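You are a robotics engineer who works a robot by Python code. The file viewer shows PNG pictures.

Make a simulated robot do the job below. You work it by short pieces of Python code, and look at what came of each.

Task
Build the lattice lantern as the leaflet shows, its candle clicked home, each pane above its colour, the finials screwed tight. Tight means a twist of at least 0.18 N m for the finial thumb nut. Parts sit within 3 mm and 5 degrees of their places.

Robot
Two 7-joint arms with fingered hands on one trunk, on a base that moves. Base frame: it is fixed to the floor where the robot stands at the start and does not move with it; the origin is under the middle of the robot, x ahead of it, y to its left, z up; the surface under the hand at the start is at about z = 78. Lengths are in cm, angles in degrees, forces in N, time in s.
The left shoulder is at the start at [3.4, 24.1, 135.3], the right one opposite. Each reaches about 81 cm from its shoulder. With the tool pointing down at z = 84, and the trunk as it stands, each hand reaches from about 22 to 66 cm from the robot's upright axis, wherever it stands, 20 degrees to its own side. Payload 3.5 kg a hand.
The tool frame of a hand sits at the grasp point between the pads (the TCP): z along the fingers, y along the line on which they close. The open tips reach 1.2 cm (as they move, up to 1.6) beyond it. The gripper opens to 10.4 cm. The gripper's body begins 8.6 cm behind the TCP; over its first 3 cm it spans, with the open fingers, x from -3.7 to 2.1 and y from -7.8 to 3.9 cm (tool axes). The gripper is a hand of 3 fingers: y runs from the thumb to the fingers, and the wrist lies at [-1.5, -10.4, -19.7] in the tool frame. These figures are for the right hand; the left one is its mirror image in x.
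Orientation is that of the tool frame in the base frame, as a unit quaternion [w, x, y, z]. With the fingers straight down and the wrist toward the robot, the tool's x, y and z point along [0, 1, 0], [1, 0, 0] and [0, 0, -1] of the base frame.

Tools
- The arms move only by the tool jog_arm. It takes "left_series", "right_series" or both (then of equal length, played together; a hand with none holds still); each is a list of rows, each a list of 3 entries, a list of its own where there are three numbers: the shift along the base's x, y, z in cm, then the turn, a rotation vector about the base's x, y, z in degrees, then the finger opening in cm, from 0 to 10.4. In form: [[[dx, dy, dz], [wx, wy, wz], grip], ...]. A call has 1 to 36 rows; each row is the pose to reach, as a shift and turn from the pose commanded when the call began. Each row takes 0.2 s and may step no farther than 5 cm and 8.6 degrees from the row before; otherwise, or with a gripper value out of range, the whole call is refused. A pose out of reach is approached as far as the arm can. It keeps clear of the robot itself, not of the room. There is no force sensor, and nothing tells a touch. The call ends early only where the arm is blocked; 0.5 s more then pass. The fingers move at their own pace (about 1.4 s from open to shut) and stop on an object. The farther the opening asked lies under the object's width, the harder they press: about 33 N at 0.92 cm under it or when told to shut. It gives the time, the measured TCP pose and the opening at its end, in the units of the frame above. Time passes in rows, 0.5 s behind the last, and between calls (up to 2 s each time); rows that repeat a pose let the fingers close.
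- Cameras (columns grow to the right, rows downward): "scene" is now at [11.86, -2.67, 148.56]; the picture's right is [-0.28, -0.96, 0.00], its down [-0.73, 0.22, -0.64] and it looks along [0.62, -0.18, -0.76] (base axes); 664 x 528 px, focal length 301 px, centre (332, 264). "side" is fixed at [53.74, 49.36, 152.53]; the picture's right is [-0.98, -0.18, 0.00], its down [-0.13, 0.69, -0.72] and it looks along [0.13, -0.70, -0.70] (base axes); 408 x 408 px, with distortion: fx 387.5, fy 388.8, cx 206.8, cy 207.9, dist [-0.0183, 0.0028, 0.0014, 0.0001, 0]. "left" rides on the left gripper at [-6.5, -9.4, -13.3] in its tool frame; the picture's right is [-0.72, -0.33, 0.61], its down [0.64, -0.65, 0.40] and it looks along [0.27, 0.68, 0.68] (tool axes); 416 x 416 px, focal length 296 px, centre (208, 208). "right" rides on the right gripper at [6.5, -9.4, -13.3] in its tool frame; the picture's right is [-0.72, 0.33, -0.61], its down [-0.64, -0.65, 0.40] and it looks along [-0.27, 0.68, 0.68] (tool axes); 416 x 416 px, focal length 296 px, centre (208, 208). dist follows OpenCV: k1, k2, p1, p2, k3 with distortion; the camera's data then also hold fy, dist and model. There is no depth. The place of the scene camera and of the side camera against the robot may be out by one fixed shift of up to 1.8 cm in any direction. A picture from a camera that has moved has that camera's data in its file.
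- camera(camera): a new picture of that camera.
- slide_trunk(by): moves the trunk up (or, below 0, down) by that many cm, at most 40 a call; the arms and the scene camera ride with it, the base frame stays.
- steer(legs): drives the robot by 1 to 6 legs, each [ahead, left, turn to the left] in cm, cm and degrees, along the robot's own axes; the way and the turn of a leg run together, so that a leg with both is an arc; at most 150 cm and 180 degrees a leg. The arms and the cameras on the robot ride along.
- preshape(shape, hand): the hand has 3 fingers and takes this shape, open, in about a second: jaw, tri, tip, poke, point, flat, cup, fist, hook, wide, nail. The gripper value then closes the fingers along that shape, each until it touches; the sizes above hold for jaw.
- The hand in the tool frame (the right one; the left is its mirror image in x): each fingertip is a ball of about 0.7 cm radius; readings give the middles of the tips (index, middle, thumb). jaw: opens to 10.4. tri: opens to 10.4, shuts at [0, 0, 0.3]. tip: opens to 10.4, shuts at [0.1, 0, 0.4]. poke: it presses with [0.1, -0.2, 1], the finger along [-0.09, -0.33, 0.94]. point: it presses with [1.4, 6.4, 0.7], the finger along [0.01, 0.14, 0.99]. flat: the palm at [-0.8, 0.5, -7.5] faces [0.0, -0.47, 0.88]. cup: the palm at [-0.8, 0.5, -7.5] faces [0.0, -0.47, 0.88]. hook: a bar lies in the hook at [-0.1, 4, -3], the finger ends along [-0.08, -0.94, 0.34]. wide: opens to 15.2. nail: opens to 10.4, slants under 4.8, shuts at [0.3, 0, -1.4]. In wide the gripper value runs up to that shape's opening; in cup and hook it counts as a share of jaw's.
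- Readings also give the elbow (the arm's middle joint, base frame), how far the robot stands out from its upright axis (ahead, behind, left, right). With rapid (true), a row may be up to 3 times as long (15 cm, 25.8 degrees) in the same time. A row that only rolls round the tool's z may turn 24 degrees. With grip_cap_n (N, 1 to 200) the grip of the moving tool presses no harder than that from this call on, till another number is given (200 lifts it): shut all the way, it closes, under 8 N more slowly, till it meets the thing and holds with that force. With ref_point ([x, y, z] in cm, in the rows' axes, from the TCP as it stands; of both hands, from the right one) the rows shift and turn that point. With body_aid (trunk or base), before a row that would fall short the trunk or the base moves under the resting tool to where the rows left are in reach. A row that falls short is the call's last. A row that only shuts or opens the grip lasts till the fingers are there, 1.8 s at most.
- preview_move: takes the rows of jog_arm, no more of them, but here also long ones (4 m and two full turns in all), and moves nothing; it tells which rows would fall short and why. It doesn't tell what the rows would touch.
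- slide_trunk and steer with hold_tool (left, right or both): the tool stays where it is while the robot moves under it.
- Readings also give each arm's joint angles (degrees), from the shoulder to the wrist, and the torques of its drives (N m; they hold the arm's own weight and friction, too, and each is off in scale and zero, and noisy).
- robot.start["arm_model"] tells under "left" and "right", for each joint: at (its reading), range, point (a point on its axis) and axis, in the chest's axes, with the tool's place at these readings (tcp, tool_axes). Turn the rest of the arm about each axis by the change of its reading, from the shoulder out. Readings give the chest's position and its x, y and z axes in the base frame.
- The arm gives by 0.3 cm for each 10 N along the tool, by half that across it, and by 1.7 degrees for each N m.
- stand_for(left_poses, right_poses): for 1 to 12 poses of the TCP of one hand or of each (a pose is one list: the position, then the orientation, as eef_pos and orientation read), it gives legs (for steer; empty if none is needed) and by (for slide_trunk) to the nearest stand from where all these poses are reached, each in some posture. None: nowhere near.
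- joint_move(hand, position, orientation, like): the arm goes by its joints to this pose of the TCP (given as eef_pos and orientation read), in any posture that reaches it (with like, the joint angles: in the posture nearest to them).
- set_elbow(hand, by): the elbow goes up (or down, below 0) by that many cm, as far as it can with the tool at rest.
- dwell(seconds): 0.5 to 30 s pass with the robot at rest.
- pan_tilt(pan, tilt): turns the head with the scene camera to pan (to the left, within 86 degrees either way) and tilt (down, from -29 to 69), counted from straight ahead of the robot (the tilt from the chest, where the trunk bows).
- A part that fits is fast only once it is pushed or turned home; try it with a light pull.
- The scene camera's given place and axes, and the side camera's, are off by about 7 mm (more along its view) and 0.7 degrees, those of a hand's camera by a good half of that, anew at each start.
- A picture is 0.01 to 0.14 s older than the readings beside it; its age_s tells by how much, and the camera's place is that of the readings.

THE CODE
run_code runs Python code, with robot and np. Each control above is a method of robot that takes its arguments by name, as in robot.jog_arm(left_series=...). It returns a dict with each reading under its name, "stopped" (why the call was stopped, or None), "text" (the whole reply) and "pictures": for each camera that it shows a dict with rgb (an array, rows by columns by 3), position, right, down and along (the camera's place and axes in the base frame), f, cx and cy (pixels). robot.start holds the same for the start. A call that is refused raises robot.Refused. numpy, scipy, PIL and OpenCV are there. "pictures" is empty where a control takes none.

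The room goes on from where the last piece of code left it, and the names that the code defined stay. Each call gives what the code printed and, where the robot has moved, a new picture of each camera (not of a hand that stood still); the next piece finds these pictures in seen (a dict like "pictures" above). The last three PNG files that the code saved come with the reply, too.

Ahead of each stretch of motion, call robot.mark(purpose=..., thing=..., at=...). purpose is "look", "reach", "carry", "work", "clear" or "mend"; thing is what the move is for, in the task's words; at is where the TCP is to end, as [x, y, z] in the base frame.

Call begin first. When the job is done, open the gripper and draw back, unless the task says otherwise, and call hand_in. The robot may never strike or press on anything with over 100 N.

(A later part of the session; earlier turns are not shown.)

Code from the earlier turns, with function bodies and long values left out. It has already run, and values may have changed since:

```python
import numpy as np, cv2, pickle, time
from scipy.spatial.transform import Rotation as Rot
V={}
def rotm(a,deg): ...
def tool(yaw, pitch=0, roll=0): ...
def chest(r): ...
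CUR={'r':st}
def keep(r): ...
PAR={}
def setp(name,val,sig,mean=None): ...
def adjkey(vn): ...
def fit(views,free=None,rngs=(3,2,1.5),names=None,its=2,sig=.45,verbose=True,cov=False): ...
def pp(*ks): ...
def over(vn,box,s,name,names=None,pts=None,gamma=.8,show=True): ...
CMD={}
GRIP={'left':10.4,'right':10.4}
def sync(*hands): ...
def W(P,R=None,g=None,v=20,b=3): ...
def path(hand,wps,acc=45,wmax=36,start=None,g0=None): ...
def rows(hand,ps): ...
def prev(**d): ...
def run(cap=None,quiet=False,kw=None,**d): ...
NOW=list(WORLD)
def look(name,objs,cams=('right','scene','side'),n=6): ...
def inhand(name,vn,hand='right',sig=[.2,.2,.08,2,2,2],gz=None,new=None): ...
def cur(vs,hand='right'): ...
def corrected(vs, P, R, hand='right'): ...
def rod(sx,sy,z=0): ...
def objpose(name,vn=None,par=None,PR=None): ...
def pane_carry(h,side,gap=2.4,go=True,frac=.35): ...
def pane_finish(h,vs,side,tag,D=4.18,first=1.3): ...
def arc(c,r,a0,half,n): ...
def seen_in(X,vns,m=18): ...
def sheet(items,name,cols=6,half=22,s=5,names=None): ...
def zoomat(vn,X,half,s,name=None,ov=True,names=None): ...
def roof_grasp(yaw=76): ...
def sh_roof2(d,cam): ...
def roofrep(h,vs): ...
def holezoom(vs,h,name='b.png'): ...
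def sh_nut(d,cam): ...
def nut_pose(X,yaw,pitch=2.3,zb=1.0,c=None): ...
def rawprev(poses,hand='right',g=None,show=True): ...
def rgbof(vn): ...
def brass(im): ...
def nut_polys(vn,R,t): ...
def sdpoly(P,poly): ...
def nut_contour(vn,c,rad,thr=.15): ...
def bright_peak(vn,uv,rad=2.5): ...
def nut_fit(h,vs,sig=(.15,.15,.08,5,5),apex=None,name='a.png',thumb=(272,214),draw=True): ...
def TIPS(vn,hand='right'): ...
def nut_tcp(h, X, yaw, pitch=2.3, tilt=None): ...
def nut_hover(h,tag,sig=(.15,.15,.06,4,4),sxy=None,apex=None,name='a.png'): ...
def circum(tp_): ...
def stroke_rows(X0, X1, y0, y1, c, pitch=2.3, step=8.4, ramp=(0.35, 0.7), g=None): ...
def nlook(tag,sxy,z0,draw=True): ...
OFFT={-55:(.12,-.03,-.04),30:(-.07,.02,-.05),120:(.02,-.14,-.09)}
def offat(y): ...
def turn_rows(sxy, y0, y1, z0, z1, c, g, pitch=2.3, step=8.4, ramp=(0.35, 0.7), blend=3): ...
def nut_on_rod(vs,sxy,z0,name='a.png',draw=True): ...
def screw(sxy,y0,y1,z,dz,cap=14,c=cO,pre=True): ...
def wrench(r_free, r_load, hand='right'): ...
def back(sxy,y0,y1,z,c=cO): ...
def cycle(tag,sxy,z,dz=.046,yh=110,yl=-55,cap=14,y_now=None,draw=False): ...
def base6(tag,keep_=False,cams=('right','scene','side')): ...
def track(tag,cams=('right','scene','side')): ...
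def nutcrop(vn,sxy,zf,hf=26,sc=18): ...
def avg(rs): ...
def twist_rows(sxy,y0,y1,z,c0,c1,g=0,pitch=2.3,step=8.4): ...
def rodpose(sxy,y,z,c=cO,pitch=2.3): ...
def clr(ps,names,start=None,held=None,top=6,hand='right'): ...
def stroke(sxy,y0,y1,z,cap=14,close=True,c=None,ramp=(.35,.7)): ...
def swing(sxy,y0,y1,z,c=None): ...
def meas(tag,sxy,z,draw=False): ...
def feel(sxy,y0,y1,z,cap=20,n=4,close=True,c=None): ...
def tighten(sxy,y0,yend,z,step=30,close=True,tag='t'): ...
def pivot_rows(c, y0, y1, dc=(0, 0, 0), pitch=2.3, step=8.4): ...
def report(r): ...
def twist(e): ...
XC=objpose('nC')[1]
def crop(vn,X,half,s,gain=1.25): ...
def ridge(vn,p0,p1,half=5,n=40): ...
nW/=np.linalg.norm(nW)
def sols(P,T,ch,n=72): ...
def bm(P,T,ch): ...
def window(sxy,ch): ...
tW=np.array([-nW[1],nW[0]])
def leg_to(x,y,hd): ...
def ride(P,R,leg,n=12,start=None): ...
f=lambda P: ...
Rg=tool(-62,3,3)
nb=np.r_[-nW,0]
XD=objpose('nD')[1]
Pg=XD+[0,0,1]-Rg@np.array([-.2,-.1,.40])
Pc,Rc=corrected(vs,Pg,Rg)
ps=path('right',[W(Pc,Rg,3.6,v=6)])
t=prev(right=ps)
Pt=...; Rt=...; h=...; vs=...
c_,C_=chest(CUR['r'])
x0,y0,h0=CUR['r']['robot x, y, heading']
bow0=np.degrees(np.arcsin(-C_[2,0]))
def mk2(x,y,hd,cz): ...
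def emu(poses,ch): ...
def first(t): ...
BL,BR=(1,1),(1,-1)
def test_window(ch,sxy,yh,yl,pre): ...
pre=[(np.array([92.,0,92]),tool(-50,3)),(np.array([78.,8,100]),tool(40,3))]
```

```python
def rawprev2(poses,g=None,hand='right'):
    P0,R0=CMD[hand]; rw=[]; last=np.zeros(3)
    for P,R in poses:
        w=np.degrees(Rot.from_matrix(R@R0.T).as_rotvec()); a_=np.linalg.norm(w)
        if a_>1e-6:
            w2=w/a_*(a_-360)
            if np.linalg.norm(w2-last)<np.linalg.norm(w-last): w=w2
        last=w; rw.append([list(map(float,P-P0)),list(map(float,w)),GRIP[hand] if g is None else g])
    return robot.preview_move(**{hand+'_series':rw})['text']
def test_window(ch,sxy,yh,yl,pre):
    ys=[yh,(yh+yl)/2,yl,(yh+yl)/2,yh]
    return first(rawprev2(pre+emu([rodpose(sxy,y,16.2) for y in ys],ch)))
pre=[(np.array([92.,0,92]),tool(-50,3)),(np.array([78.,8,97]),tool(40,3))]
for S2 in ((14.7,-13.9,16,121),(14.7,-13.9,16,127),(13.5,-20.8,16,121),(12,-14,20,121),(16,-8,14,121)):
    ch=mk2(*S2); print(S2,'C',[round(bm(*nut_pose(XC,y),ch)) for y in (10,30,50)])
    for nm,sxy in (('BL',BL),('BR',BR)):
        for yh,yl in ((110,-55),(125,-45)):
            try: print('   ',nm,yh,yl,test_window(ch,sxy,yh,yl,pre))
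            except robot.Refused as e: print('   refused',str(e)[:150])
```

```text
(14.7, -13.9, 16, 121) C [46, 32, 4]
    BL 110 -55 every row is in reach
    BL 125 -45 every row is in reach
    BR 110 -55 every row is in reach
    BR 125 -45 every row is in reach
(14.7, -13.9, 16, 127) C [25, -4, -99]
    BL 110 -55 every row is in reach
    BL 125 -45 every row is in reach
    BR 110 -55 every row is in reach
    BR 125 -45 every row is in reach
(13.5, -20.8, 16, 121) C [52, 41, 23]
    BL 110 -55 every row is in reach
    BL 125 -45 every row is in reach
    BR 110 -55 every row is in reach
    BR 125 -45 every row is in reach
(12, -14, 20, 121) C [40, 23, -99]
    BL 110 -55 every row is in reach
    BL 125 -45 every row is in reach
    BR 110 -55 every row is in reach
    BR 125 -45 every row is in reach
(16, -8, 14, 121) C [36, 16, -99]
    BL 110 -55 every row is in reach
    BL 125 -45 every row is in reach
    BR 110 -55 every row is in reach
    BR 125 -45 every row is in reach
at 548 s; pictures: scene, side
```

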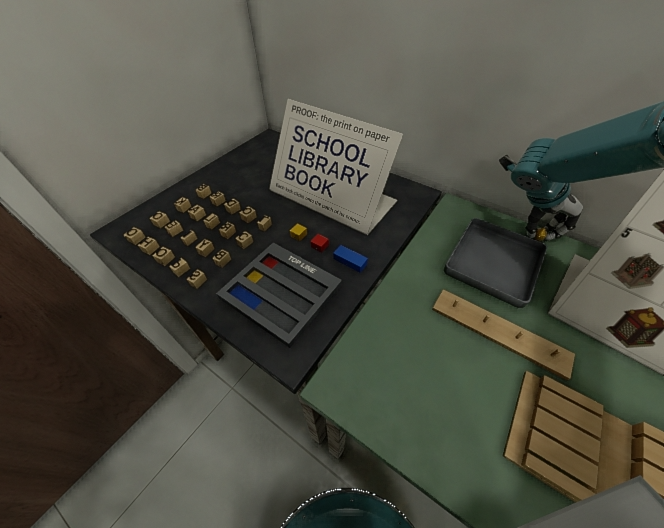

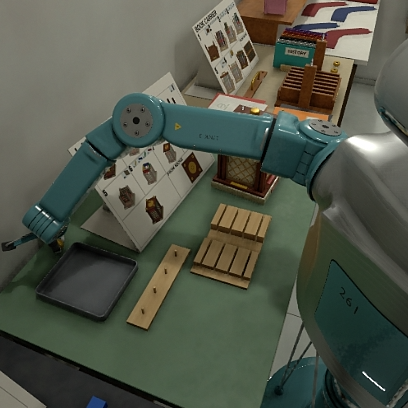

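```python
S2=(13.8,-19.,16.); leg2=leg_to(*S2); P0,R0=CMD['right']
x0,y0,h0=CUR['r']['robot x, y, heading']; Pb=np.r_[np.array([x0,y0])+rotm([0,0,1],h0-S2[2])[:2,:2]@(rod(1,1)[:2]-S2[:2]),96.5]
wps=[W(P0+nb*.3+[0,0,3],R0,0,v=8,b=1.2),W(P0+nb*7+[0,0,8]+np.r_[tW*2.5,0],tool(-45,3,3),0,v=18,b=3),W([85,7.5,93],tool(20,3,3),0,v=20,b=3),W(Pb,tool(100,3,3),0,v=20)]
ps=path('right',wps); print(len(ps),Pb,leg2); dd=clr(ps[1:],NOW,start=ps[0],held=h); t=prev(right=ps)
sw,ax=ride(Pb+[0,0,7],tool(100,3,3),leg2); print(sw[-1][0],(ax@nW).round(1)); clr([(P,R,0) for P,R in sw],NOW,start=(*sw[0],0),held=h)
swl,_=ride(*CMD['left'],leg2); print('left n',[round(float(p[0][:2]@nW)) for p in swl[::3]],'t',[round(float(p[0][:2]@tW)) for p in swl[::3]])
```

```text
26 [76.14 13.46 96.5 ] [-20.8, -20.0, -23.8]
clear: [('wall', (1.35, 'fing', 1)), ('table', (2.22, 'fing', 1)), ('table*', (2.37, 'held', 1)), ('tray', (2.96, 'thumb', 1)), ('tray*', (3.37, 'held', 1)), ('wall*', (3.8, 'held', 1))]
26 rows: every row is in reach
right fingertips at the last pose, as now bent (base frame): [[75.2, 14.9, 96.0], [76.9, 15.3, 96.0], [76.4, 12.0, 95.9]]
[ 64.77 -35.72 103.5 ] [20.9 21.1 21.1 21.1 21.  20.8 20.5 20.1 19.6 19.1 18.5 17.8 17. ]
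clear: [('base', (4.18, 'thumb', 13)), ('base*', (4.39, 'held', 13)), ('RF', (5.28, 'fing', 13)), ('RF*', (5.36, 'held', 13)), ('Q_BL', (6.11, 'thumb', 13)), ('Q_BL*', (6.25, 'held', 13))]
left n [14, 20, 26, 31, 35] t [72, 66, 58, 50, 42]
at 548 s; pictures: scene, side
```

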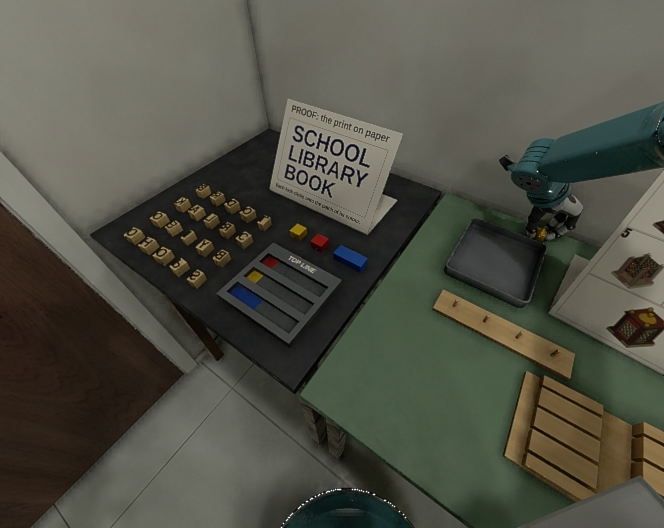

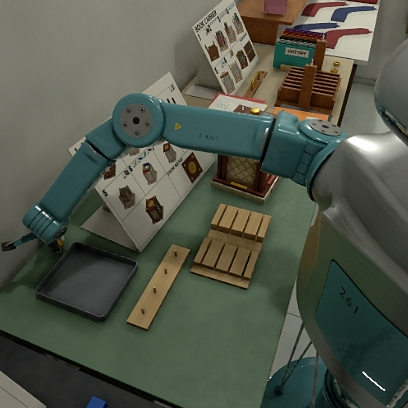

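```python
robot.mark(purpose='carry',thing='finial',at=(rod(1,1,17.09)+[0,0,1.3]).round(1).tolist())
r=keep(robot.slide_trunk(by=7)); sync('left','right'); print(r['stopped'],r['right_eef_pos'],r['right_elbow'],r['chest position'],r['right_width'],circum(r['right_fingertips']))
P0,R0=CMD['right']; Pb[2]=103.5
wps=[W(P0+nb*7+[0,0,4]+np.r_[tW*2.5,0],tool(-45,3,3),0,v=18,b=3),W([85,7.5,98],tool(20,3,3),0,v=20,b=3),W(Pb,tool(100,3,3),0,v=20)]
ps=path('right',wps); dd=clr(ps[1:],NOW,start=ps[0],held=h); t=robot.preview_move(right_series=rows('right',ps))['text']; print(first(t))
if r['stopped'] is None and 'every row' in t and P0[2]>85:
    r=run(right=ps); print(circum(r['right_fingertips']))
    el=np.array(r['right_elbow']); leg2=leg_to(*S2); print(leg2,'elbow',[p[0].round(0).tolist() for p in ride(el,np.eye(3),leg2)[0][::3]])
```

```text
None [101.54, -3.9, 81.53] [74.76, -3.22, 119.23] [27.87, 11.72, 116.19] 1.71 (array([-0.25,  0.09]), np.float64(1.7346290410016667))
clear: [('tray', (2.32, 'thumb', 1)), ('tray*', (2.87, 'held', 1)), ('wall', (2.95, 'fing', 1)), ('table', (3.42, 'fing', 1)), ('table*', (3.56, 'held', 1)), ('wall*', (5.58, 'held', 1))]
every row is in reach
at 549 s; pictures: scene, right, left, side
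```

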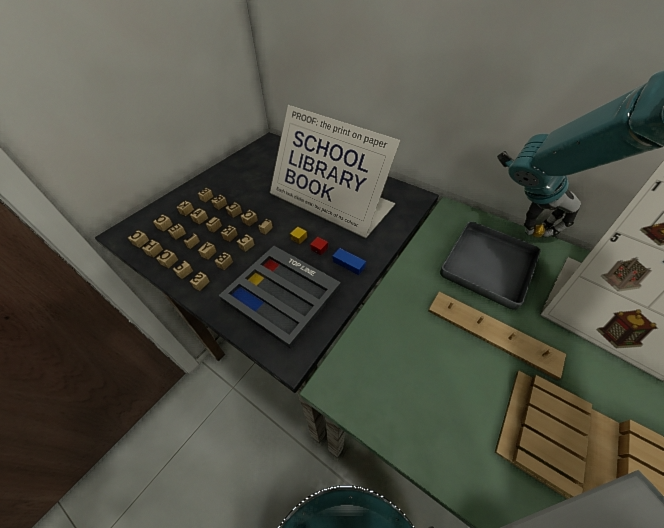

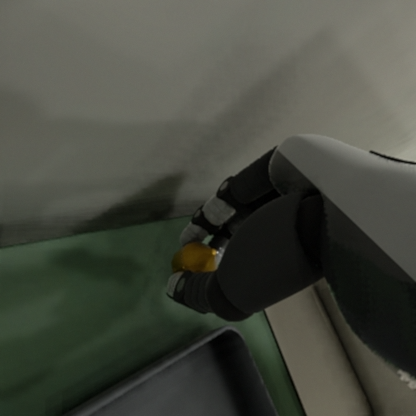

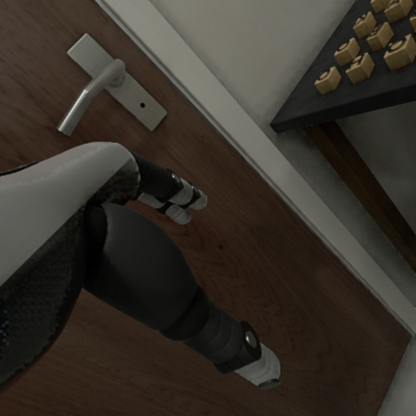

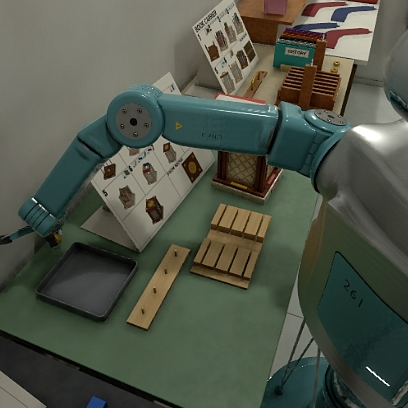

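```python
print(CUR['r']['text'][:200])
P0,R0=CMD['right']; Pb[2]=98.3
wps=[W(P0+nb*1.2+[0,0,2],R0,0,v=10,b=1.2),W(P0+nb*7+[0,0,6]+np.r_[tW*2.5,0],tool(-45,3,3),0,v=18,b=3),W([85,7.5,94],tool(20,3,3),0,v=20,b=3),W(Pb,tool(100,3,3),0,v=20)]
ps=path('right',wps); dd=clr(ps[1:],NOW,start=ps[0],held=h); t=robot.preview_move(right_series=rows('right',ps))['text']; print(first(t))
if 'every row' in t:
    r=run(right=ps); print(circum(r['right_fingertips']))
    r=keep(robot.slide_trunk(by=5.3)); sync('left','right'); print(r['stopped'],r['right_eef_pos'],r['right_elbow'],r['chest position'],r['right_width'])
    el=np.array(r['right_elbow']); leg2=leg_to(*S2); print(leg2,'elbow',[p[0].round(0).tolist() for p in ride(el,np.eye(3),leg2)[0][::3]])
    sw,ax=ride(*CMD['right'],leg2); print(sw[-1][0]); clr([(P,R,0) for P,R in sw],NOW,start=(*sw[0],0),held=h)
```

```text
time: 549.4
left_eef_pos: [26.67, 68.51, 89.05]
left_orientation: [0.066, 0.361, 0.916, 0.161]
left_width: 10.37
left_shape: jaw
left_fingertips: [[-0.56, 5.81, 0.27], [1.05, 5.89, 0.51], [-0.03, -5.9
clear: [('wall', (2.36, 'fing', 1)), ('tray', (3.3, 'thumb', 1)), ('tray*', (3.89, 'held', 1)), ('table', (4.1, 'fing', 1)), ('table*', (4.24, 'held', 1)), ('wall*', (4.89, 'held', 1))]
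every row is in reach
t=554.8 stopped=None 
 right P=[76.18 13.48 98.22] yaw=99.90 zaxis=[-0.062, 0.043, -0.997] w=1.65 tips=[[0.61, 1.4, 0.37], [-1.08, 1.55, 0.36], [0.02, -1.69, 0.27]]
  q=[-14.0, 136.9, -5.4, 113.1, 7.8, 32.8, 88.5] tau=[9.25, 7.74, 3.94, -1.94, 0.43, 0.19, -0.25] elbow=[66.78, -13.94, 135.06]
 robot=[22.79, 8.18, 39.8] chest=[27.73, 11.57, 116.31]
  err right [ 0.04  0.02 -0.08] [ 0.01  0.08 -0.09]
(array([-0.37, -0.01]), np.float64(1.7194329443745064))
None [75.99, 13.42, 103.45] [66.03, -14.08, 139.99] [26.66, 10.71, 121.59] 1.69
[-20.8, -20.0, -23.8] elbow [[66.0, -14.0, 140.0], [62.0, -26.0, 140.0], [57.0, -37.0, 140.0], [51.0, -47.0, 140.0], [44.0, -57.0, 140.0]]
[ 64.62 -35.7  103.45]
clear: [('base', (4.14, 'thumb', 13)), ('base*', (4.37, 'held', 13)), ('RF', (5.18, 'thumb', 13)), ('RF*', (5.25, 'held', 13)), ('Q_BL', (6.05, 'fing', 13)), ('Q_BL*', (6.2, 'held', 13))]
at 556 s; pictures: scene, right, left, side
```

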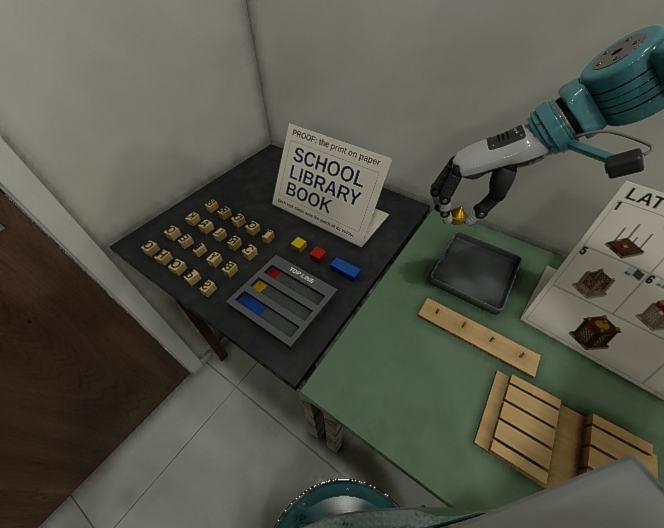

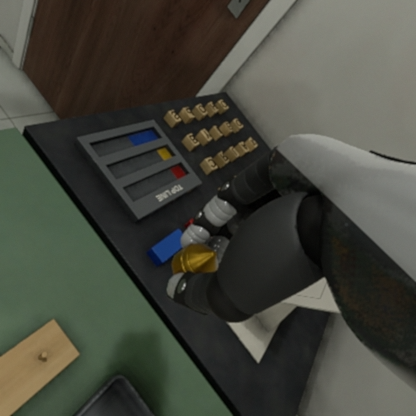

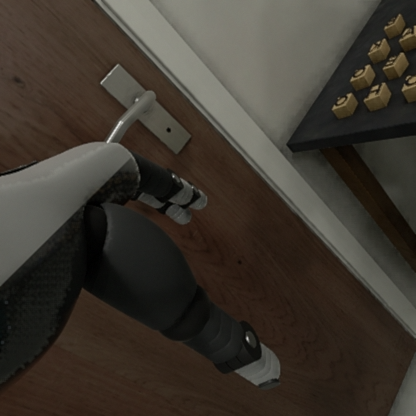

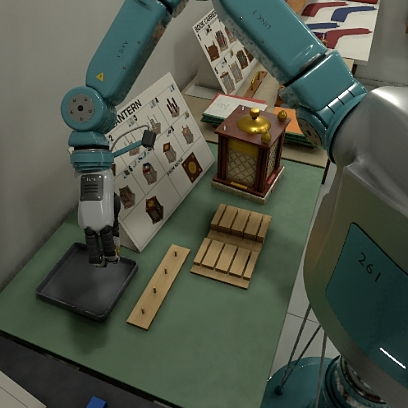

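```python
r=keep(robot.steer(legs=[leg2])); sync('left','right'); print(r['stopped'],r['time'],r['robot x, y, heading'],r['right_eef_pos'],r['left_eef_pos'],r['right_elbow'],r['chest position'],r['right_fingertips'],circum(r['right_fingertips']))
vs=look('n3f',NOW)
for v in vs[:2]: setp(adjkey(v),PAR[adjkey(v)],[.3,.3,.15,.15,.15,.2])
fit(vs,free=lambda k:k.startswith('adj'),rngs=(5,3,2,1.5,1.2)); pp(adjkey(vs[0]),adjkey(vs[1])); print('true-cmd',cur(vs)[0]-CMD['right'][0])
_=over(vs[0],(0,100,416,416),3,'b.png')
R_,t_=nut_fit(h,vs,sig=(.15,.15,.06,4,4)); print(t_-rod(1,1,17.09),np.degrees(R_[:2,2]))
```

```text
None 558.3 [15.0, -19.52, 16.3] [65.35, -35.76, 103.58] [42.19, 34.71, 94.28] [45.19, -56.5, 140.19] [19.0, -18.23, 121.44] [[0.57, 1.4, 0.48], [-1.08, 1.55, 0.36], [-0.17, -1.74, 0.24]] (array([-0.39, -0.03]), np.float64(1.723821363672105))
fine right [ 65.54 -35.83 103.59] -cmd [ 0.19 -0.07  0.01] [-0.16  0.06  0.05]
{'n3f_right': (124, 0.12), 'n3f_scene': (620, 0.26), 'n3f_side': (686, 0.18)}
adj_right_558.30 [-0.154, 0.117, -0.039, 0.043, -0.006, 0.05] +- [0.02, 0.03, 0.06, 0.06, 0.1, 0.06]
adj_scene_558.30 [0.246, 0.089, 0.031, 0.024, 0.103, 0.018] +- [0.07, 0.08, 0.05, 0.07, 0.07, 0.06]
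true-cmd [ 0.04  0.04 -0.03]
nDh [ 0.06 -0.44 -0.3  61.94 -2.91  6.  ] +- [0.02 0.01 0.02 0.73 0.69] n [66, 25, 0] apex res [ 1.8 -0.4]
[ 1.17 -0.01  3.9 ] [-4.17 -1.98]
at 558 s; pictures: scene, right, left, side, b.png, a.png
```

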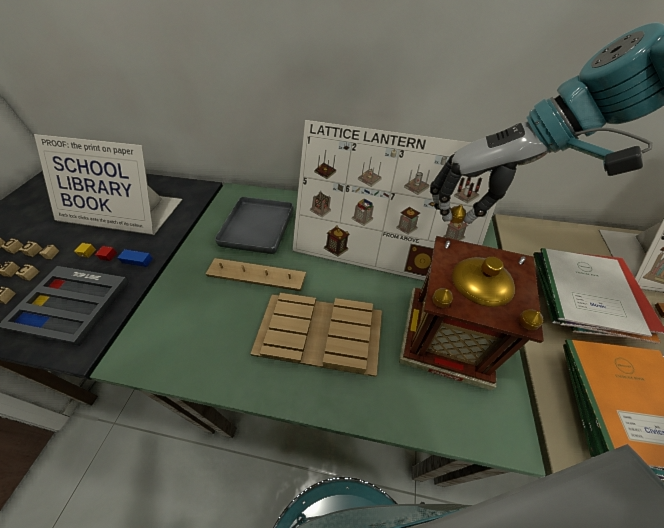

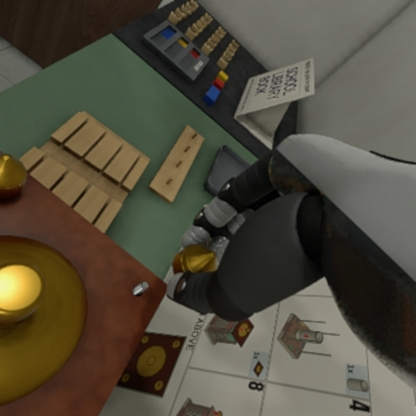

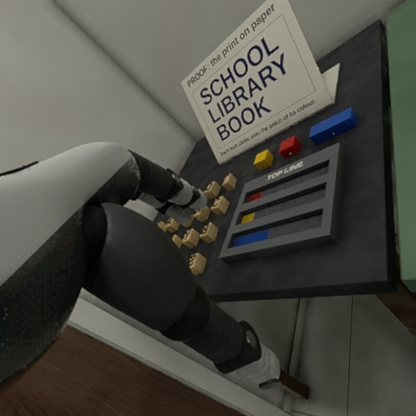

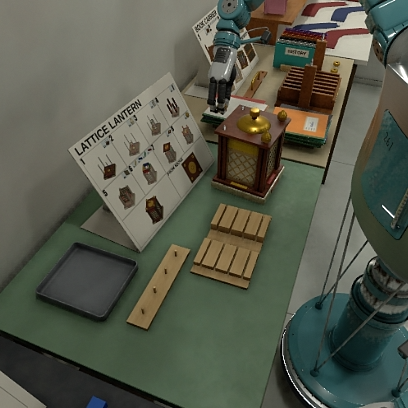

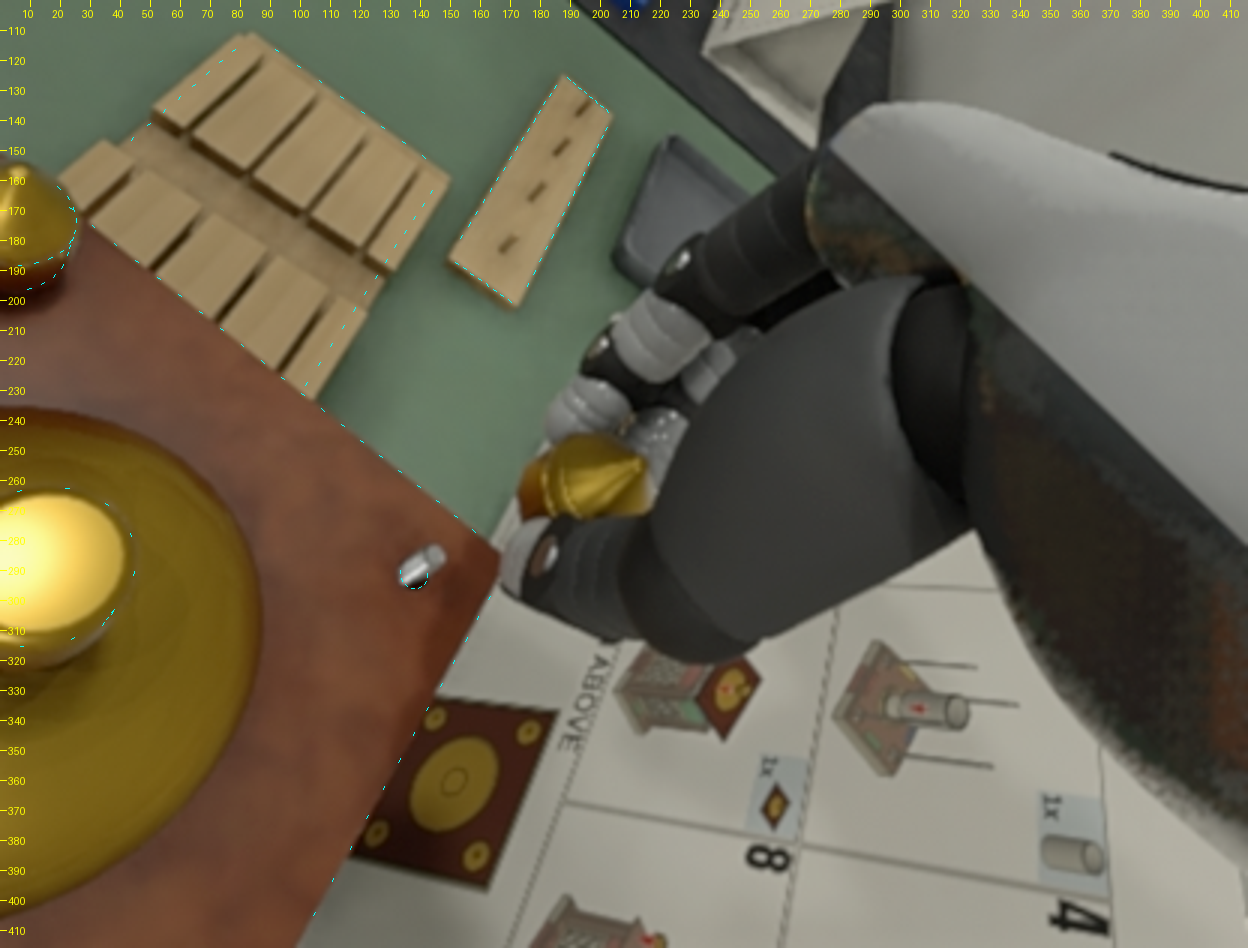

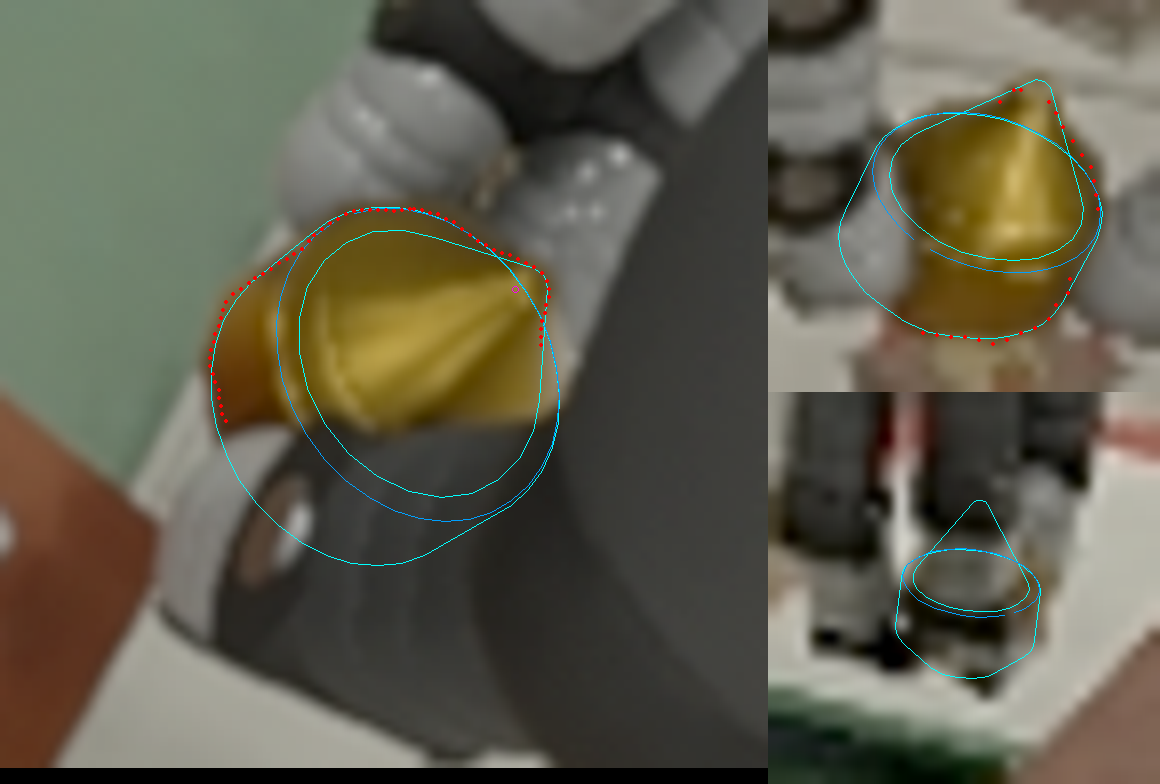

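```python
SXY=BL
def hold_at(h,X,R):
    Rn,tn=objpose(h,PR=(np.zeros(3),R)); return np.array(X,float)-tn,np.degrees(Rn[:2,2])
Rh=tool(112,1.5,5); Ph,tl=hold_at(h,rod(*SXY,17.09+.45),Rh); print(Ph,tl); Ph=Ph-np.array([0,-.1,-.08])
ps=path('right',[W(Ph+[0,0,1.2],Rh,0,v=10,b=.8),W(Ph,Rh,0,v=5)]); clr(ps,NOW,held=h,top=4)
t=rawprev2([(Ph,Rh)]+[rodpose(SXY,y,16.3) for y in (110,30,-55,30,110,30,-55)]); print(first(t))
r=run(right=ps); print(circum(r['right_fingertips']))
h,vs=nut_hover(h,'n3g',sxy=SXY,sig=(.1,.1,.05,3,3))
Pt,Rt=cur(vs); print('rod tip in tool',Rt.T@(rod(*SXY,17.09)-Pt))
```

```text
[ 64.36 -35.95 100.13] [-1.08 -1.77]
clear: [('base', (0.96, 'fing', 7)), ('base*', (1.31, 'held', 7)), ('RF', (1.93, 'fing', 7)), ('RF*', (2.07, 'held', 7))]
every row is in reach
t=560.7 stopped=None 
 right P=[ 64.49 -35.72 100.26] yaw=112.11 zaxis=[-0.087, -0.011, -0.996] w=1.65 tips=[[0.57, 1.4, 0.48], [-1.08, 1.55, 0.36], [-0.05, -1.71, 0.33]]
  q=[-39.4, 135.7, 16.0, 93.2, -9.2, 59.8, 76.6] tau=[10.57, 5.85, 4.42, -1.58, 0.45, 0.38, -0.14] elbow=[50.63, -55.56, 134.39]
 robot=[14.98, -19.57, 16.3] chest=[19.0, -18.22, 121.44]
  err right [0.13 0.13 0.05] [-0.14 -0.18  0.11]
(array([-0.39, -0.03]), np.float64(1.7190925759021916))
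fine right [ 64.61 -35.8  100.23] -cmd [0.25 0.05 0.02] [-0.18 -0.15  0.16]
{'n3g_right': (95, 0.5), 'n3g_scene': (612, 0.26), 'n3g_side': (672, 0.2)}
adj_right_560.70 [-0.217, 0.012, -0.034, -0.006, 0.059, 0.018] +- [0.01, 0.02, 0.02, 0.07, 0.07, 0.08]
true-cmd [ 0.04  0.06 -0.01]
n3g_h [-0.   -0.38 -0.24 61.94 -2.18  5.2 ] +- [0.02 0.01 0.03 0.73 0.71] n [69, 21, 0] apex res [ 1.9 -0.4]
foot - rod tip [-0.01  0.06  0.59] tilt [-0.3 -1. ]
rod tip in tool [-0.53 -0.08  1.96]
at 561 s; pictures: scene, right, side, a.png
```

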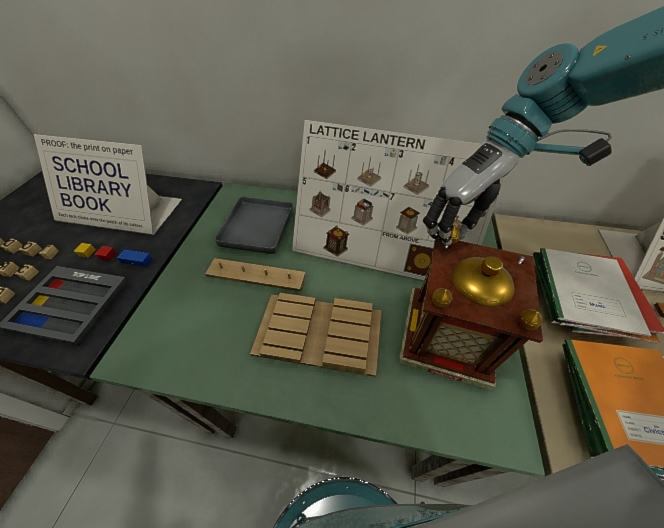

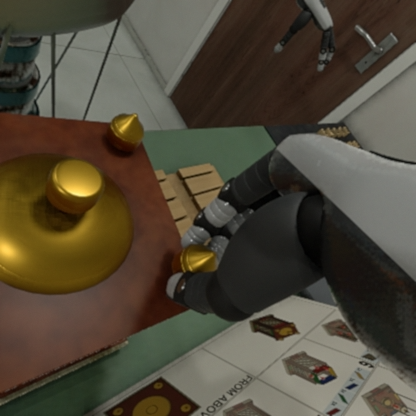

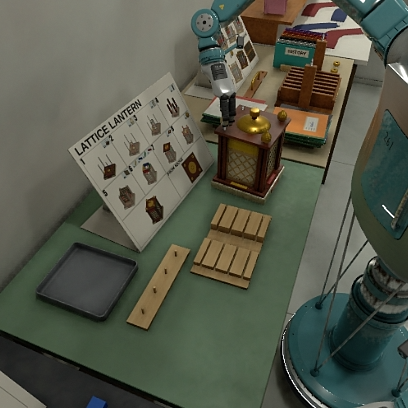

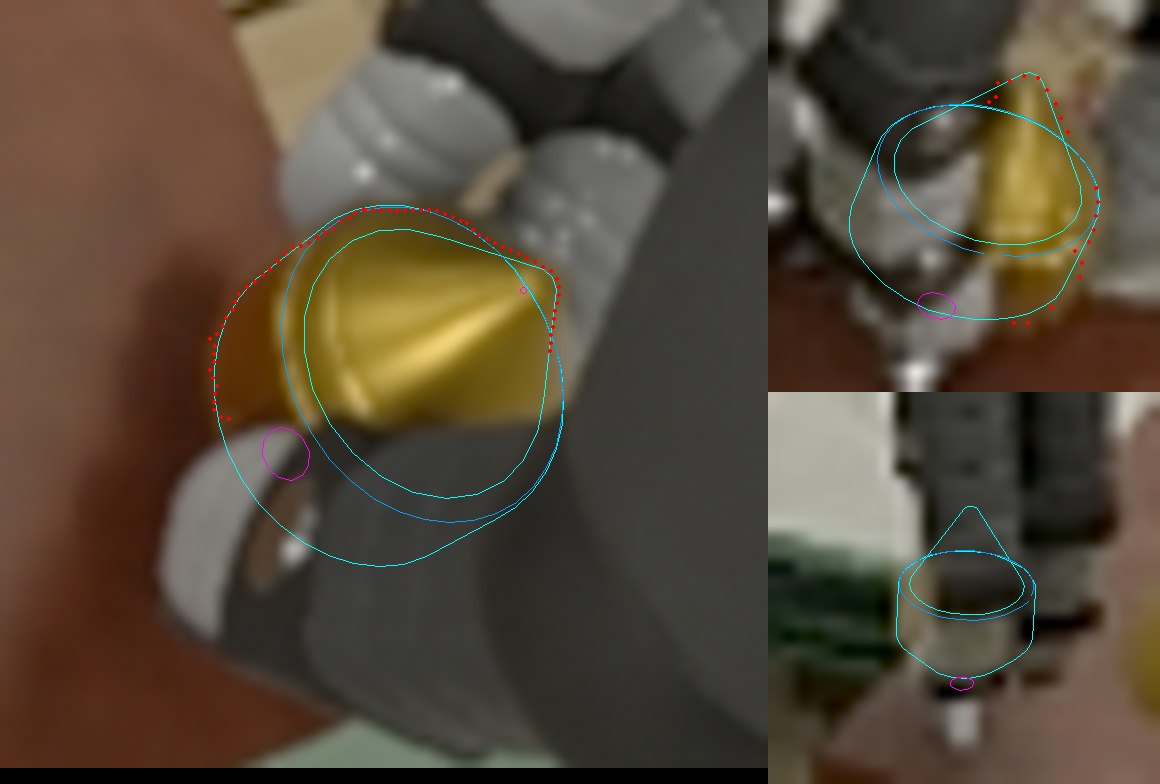

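```python
for v in vs[:2]: setp(adjkey(v),PAR[adjkey(v)],[.3,.3,.1,.12,.12,.15],mean=np.zeros(6))
fit(vs,free=lambda k:k.startswith('adj'),rngs=(4,3,2,1.5,1.2),names=NOW); pp(adjkey(vs[0]),adjkey(vs[1])); print('true-cmd',cur(vs)[0]-CMD['right'][0])
print(objpose(h,vs[0])[1]-rod(*SXY,17.09))
_=over(vs[0],(0,90,260,416),4,'b.png',names=NOW)
```

```text
{'n3g_right': (111, 0.45), 'n3g_scene': (612, 0.24), 'n3g_side': (672, 0.2)}
adj_right_560.70 [-0.286, -0.061, -0.038, 0.049, -0.031, -0.101] +- [0.02, 0.03, 0.03, 0.09, 0.07, 0.11]
adj_scene_560.70 [0.207, 0.014, 0.02, 0.049, 0.079, 0.002] +- [0.06, 0.07, 0.04, 0.06, 0.06, 0.05]
true-cmd [-0.03 -0.02 -0.02]
[-0.07 -0.02  0.59]
at 561 s; pictures: b.png
```

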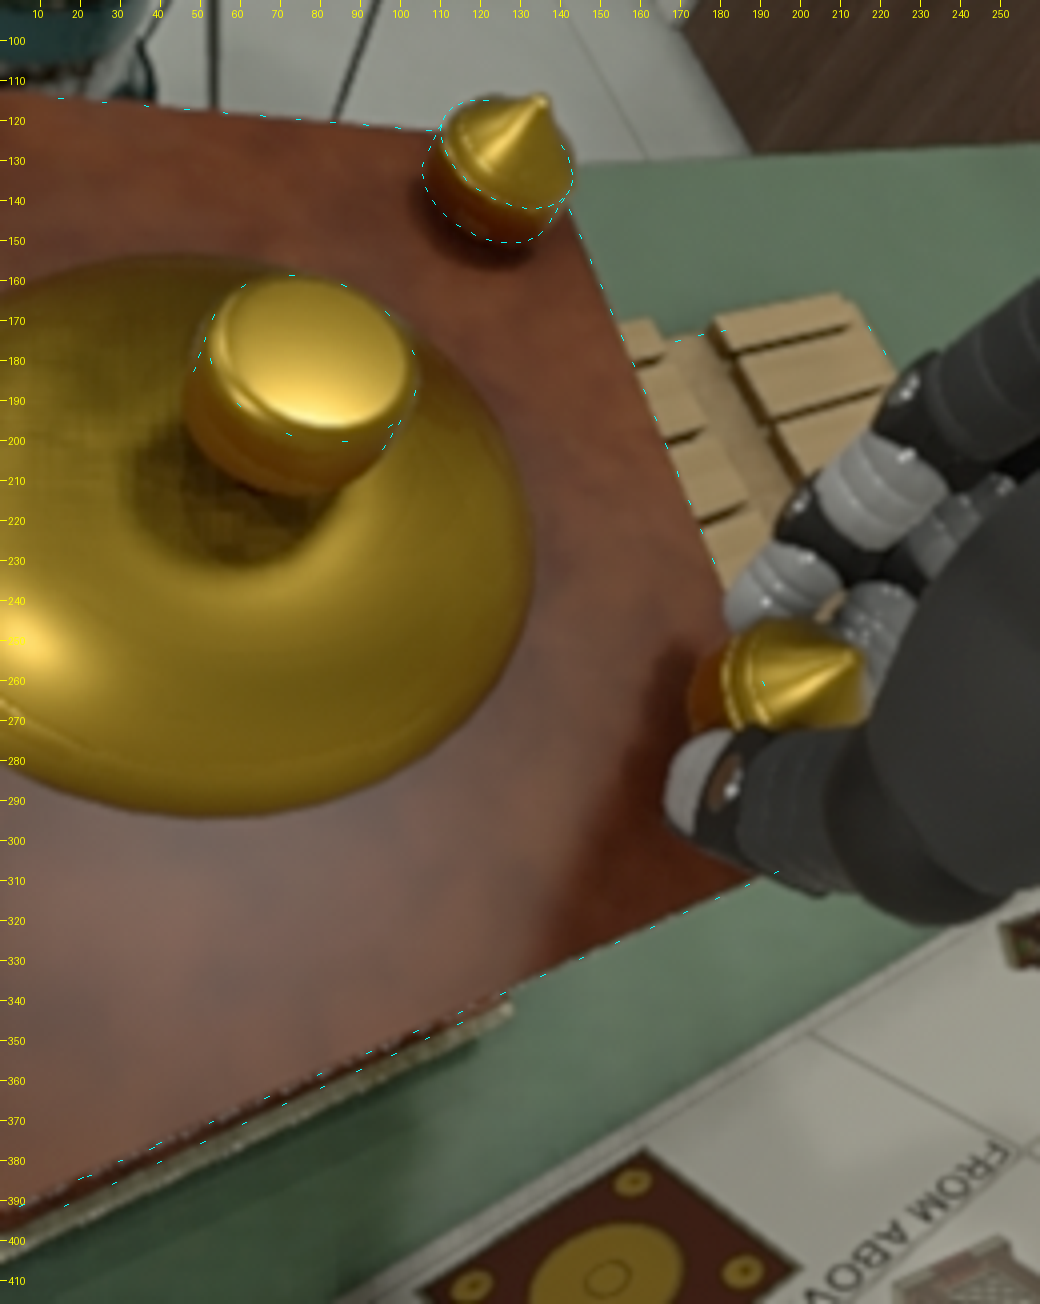

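```python
P0,R0=CMD['right']; rfree=CUR['r']; P1=P0+[.03,-.01,0]
r=run(right=[(P1+[0,0,-.35],R0,0),(P1+[0,0,-.65],R0,0),(P1+[0,0,-.92],R0,0),(P1+[0,0,-1.14],R0,0)]); print(circum(r['right_fingertips']), wrench(rfree,r)[0].round(2))
_look=look
def look(name,objs,cams=('right','scene','side'),n=6):
    vs=_look(name,objs,cams,n)
    for v in vs:
        k=adjkey(v)
        if k and V[v]['cam']=='right': setp(k,[-.15,.02,0,0,0,0],[.12,.12,.06,.09,.09,.1])
        if k and V[v]['cam']=='scene': setp(k,[.2,.05,0,0,0,0],[.15,.15,.07,.1,.1,.1])
    return vs
h,vs=nut_hover(h,'n3h',sxy=SXY,sig=(.08,.08,.06,3,3))
Pt,Rt=cur(vs); print('rod tip in tool',Rt.T@(rod(*SXY,17.09)-Pt))
```

```text
t=562.0 stopped=None 
 right P=[ 64.5  -35.8   99.15] yaw=112.11 zaxis=[-0.087, -0.011, -0.996] w=1.63 tips=[[0.57, 1.4, 0.48], [-1.11, 1.6, 0.33], [-0.05, -1.71, 0.33]]
  q=[-41.2, 135.7, 16.3, 92.8, -9.1, 58.8, 75.7] tau=[10.84, 4.67, 4.37, -0.93, 0.47, 0.34, -0.14] elbow=[51.03, -55.24, 134.18]
 robot=[14.99, -19.57, 16.3] chest=[19.0, -18.23, 121.44]
  err right [0.11 0.06 0.08] [-0.14 -0.18  0.11]
(array([-0.45, -0.01]), np.float64(1.7431321379878515)) [-0.41  0.34 -0.73  0.03 -0.03 -0.03]
fine right [ 64.52 -35.96  99.25] -cmd [ 0.13 -0.1   0.19] [-0.11 -0.21  0.23]
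{'n3h_right': (109, 0.32), 'n3h_scene': (610, 0.26), 'n3h_side': (665, 0.2)}
adj_right_562.00 [-0.069, 0.116, -0.065, -0.016, -0.027, -0.046] +- [0.01, 0.03, 0.03, 0.07, 0.07, 0.09]
true-cmd [0.06 0.02 0.12]
n3h_h [ 0.06 -0.45 -0.28 61.94 -2.88  5.82] +- [0.02 0.01 0.03 0.74 0.73] n [67, 22, 0] apex res [ 1.9 -0.6]
foot - rod tip [ 0.09  0.11 -0.46] tilt [-1.1 -1.6]
rod tip in tool [-0.41  0.    0.96]
at 562 s; pictures: scene, right, side, a.png
```

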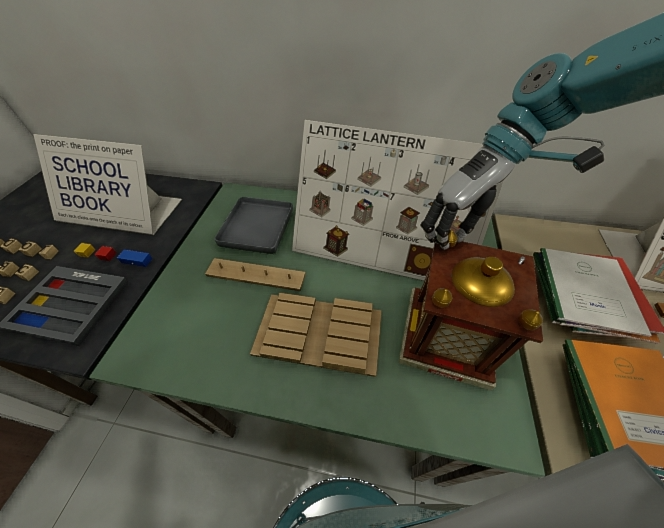

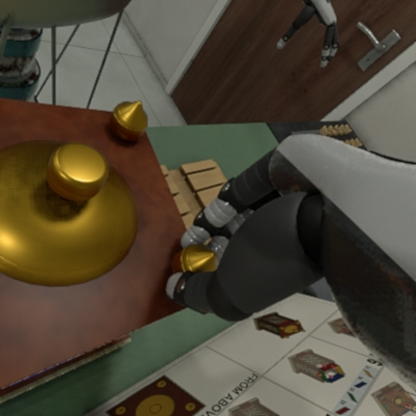

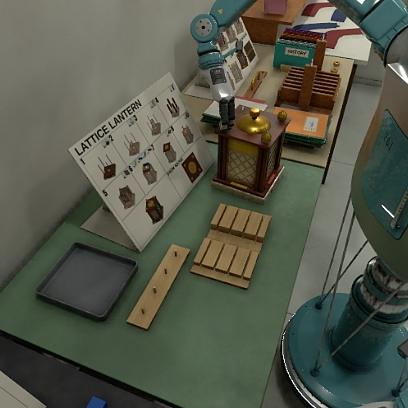

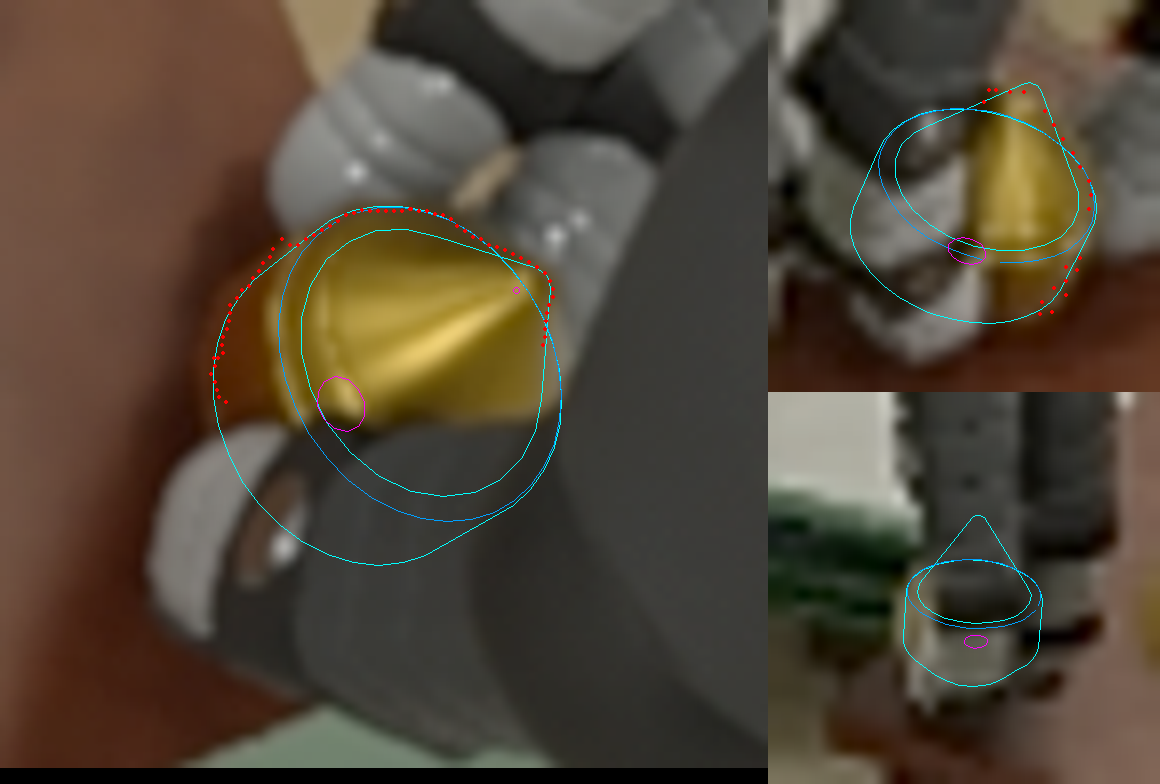

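```python
OFFT.clear(); OFFT.update({-55:(.1,.06,.08),30:(-.02,.13,.09),110:(.02,.02,.05)})
def first_stroke(sxy,y0,y1,z0,z1,c0,c1,pitch,roll,step=8.4,ramp=(.35,.7)):
    D=abs(y1-y0); n=max(int(np.ceil((D-2*sum(ramp)*step)/step)),0); st=np.r_[ramp,np.ones(n),ramp[::-1]]; fr=np.cumsum(st)/st.sum(); o=[]
    def pose(f):
        y=y0+(y1-y0)*f; R=tool(y,pitch,roll); c=np.array(c0)+(np.array(c1)-np.array(c0))*f; return rod(*sxy,z0+(z1-z0)*f+1.0)-offat(y)-R@c,R
    e=CMD['right'][0]-pose(0)[0]; print('blend',e.round(2))
    for i,f in enumerate(fr): P,R=pose(f); o.append((P+e*max(0,1-(i+1)/3),R,0))
    return o
ps=first_stroke(SXY,112,-55,16.50,16.39,[-.40,0,.28],[-.33,-.05,.28],1.5,5); t=prev(right=ps); dd=clr(ps,[n for n in NOW if n!='base'],top=4)
robot.mark(purpose='work',thing='finial',at=ps[-1][0].round(1).tolist())
r=run(right=ps,cap=14); print(circum(r['right_fingertips']),np.round(twist(r),2))
vs,zf,d=meas('n3i',SXY,16.4,draw=True)
```

```text
blend [ 0.01 -0.    0.19]
22 rows: every row is in reach
right fingertips at the last pose, as now bent (base frame): [[66.3, -36.3, 98.4], [65.1, -37.4, 98.4], [64.1, -34.1, 98.4]]
clear: [('RF', (0.45, 'fing', 22)), ('Q_BL', (1.28, 'fing', 20)), ('PB', (1.47, 'fing', 22)), ('PL', (1.56, 'thumb', 17))]
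t=566.7 stopped=None 
 right P=[ 65.   -35.46  98.84] yaw=-55.24 zaxis=[0.088, 0.026, -0.996] w=1.70 tips=[[0.57, 1.31, 0.27], [-1.09, 1.44, 0.24], [-0.05, -1.71, 0.33]]
  q=[-49.2, 141.2, 42.0, 126.4, 74.1, -87.1, 155.2] tau=[8.57, 2.45, 3.32, -0.13, 0.21, -0.68, -0.14] elbow=[53.14, -51.33, 133.21]
 robot=[14.98, -19.57, 16.3] chest=[18.85, -18.36, 121.64]
  err right [0.09 0.15 0.11] [-0.15 -0.11 -0.24]
(array([-0.37, -0.07]), np.float64(1.6715241218700163)) [ 0.12 -2.3 ]
fine right [ 65.07 -35.39  98.86] -cmd [0.16 0.22 0.13] [-0.03 -0.21 -0.2 ]
  lantern [ 57.49 -39.5  -17.29] shift [ 0.01 -0.01 -0.15] true-cmd [0.08 0.14 0.09]
foot over roof 0.429 [73, 11, 10]
at 567 s; pictures: scene, right, side, a.png
```

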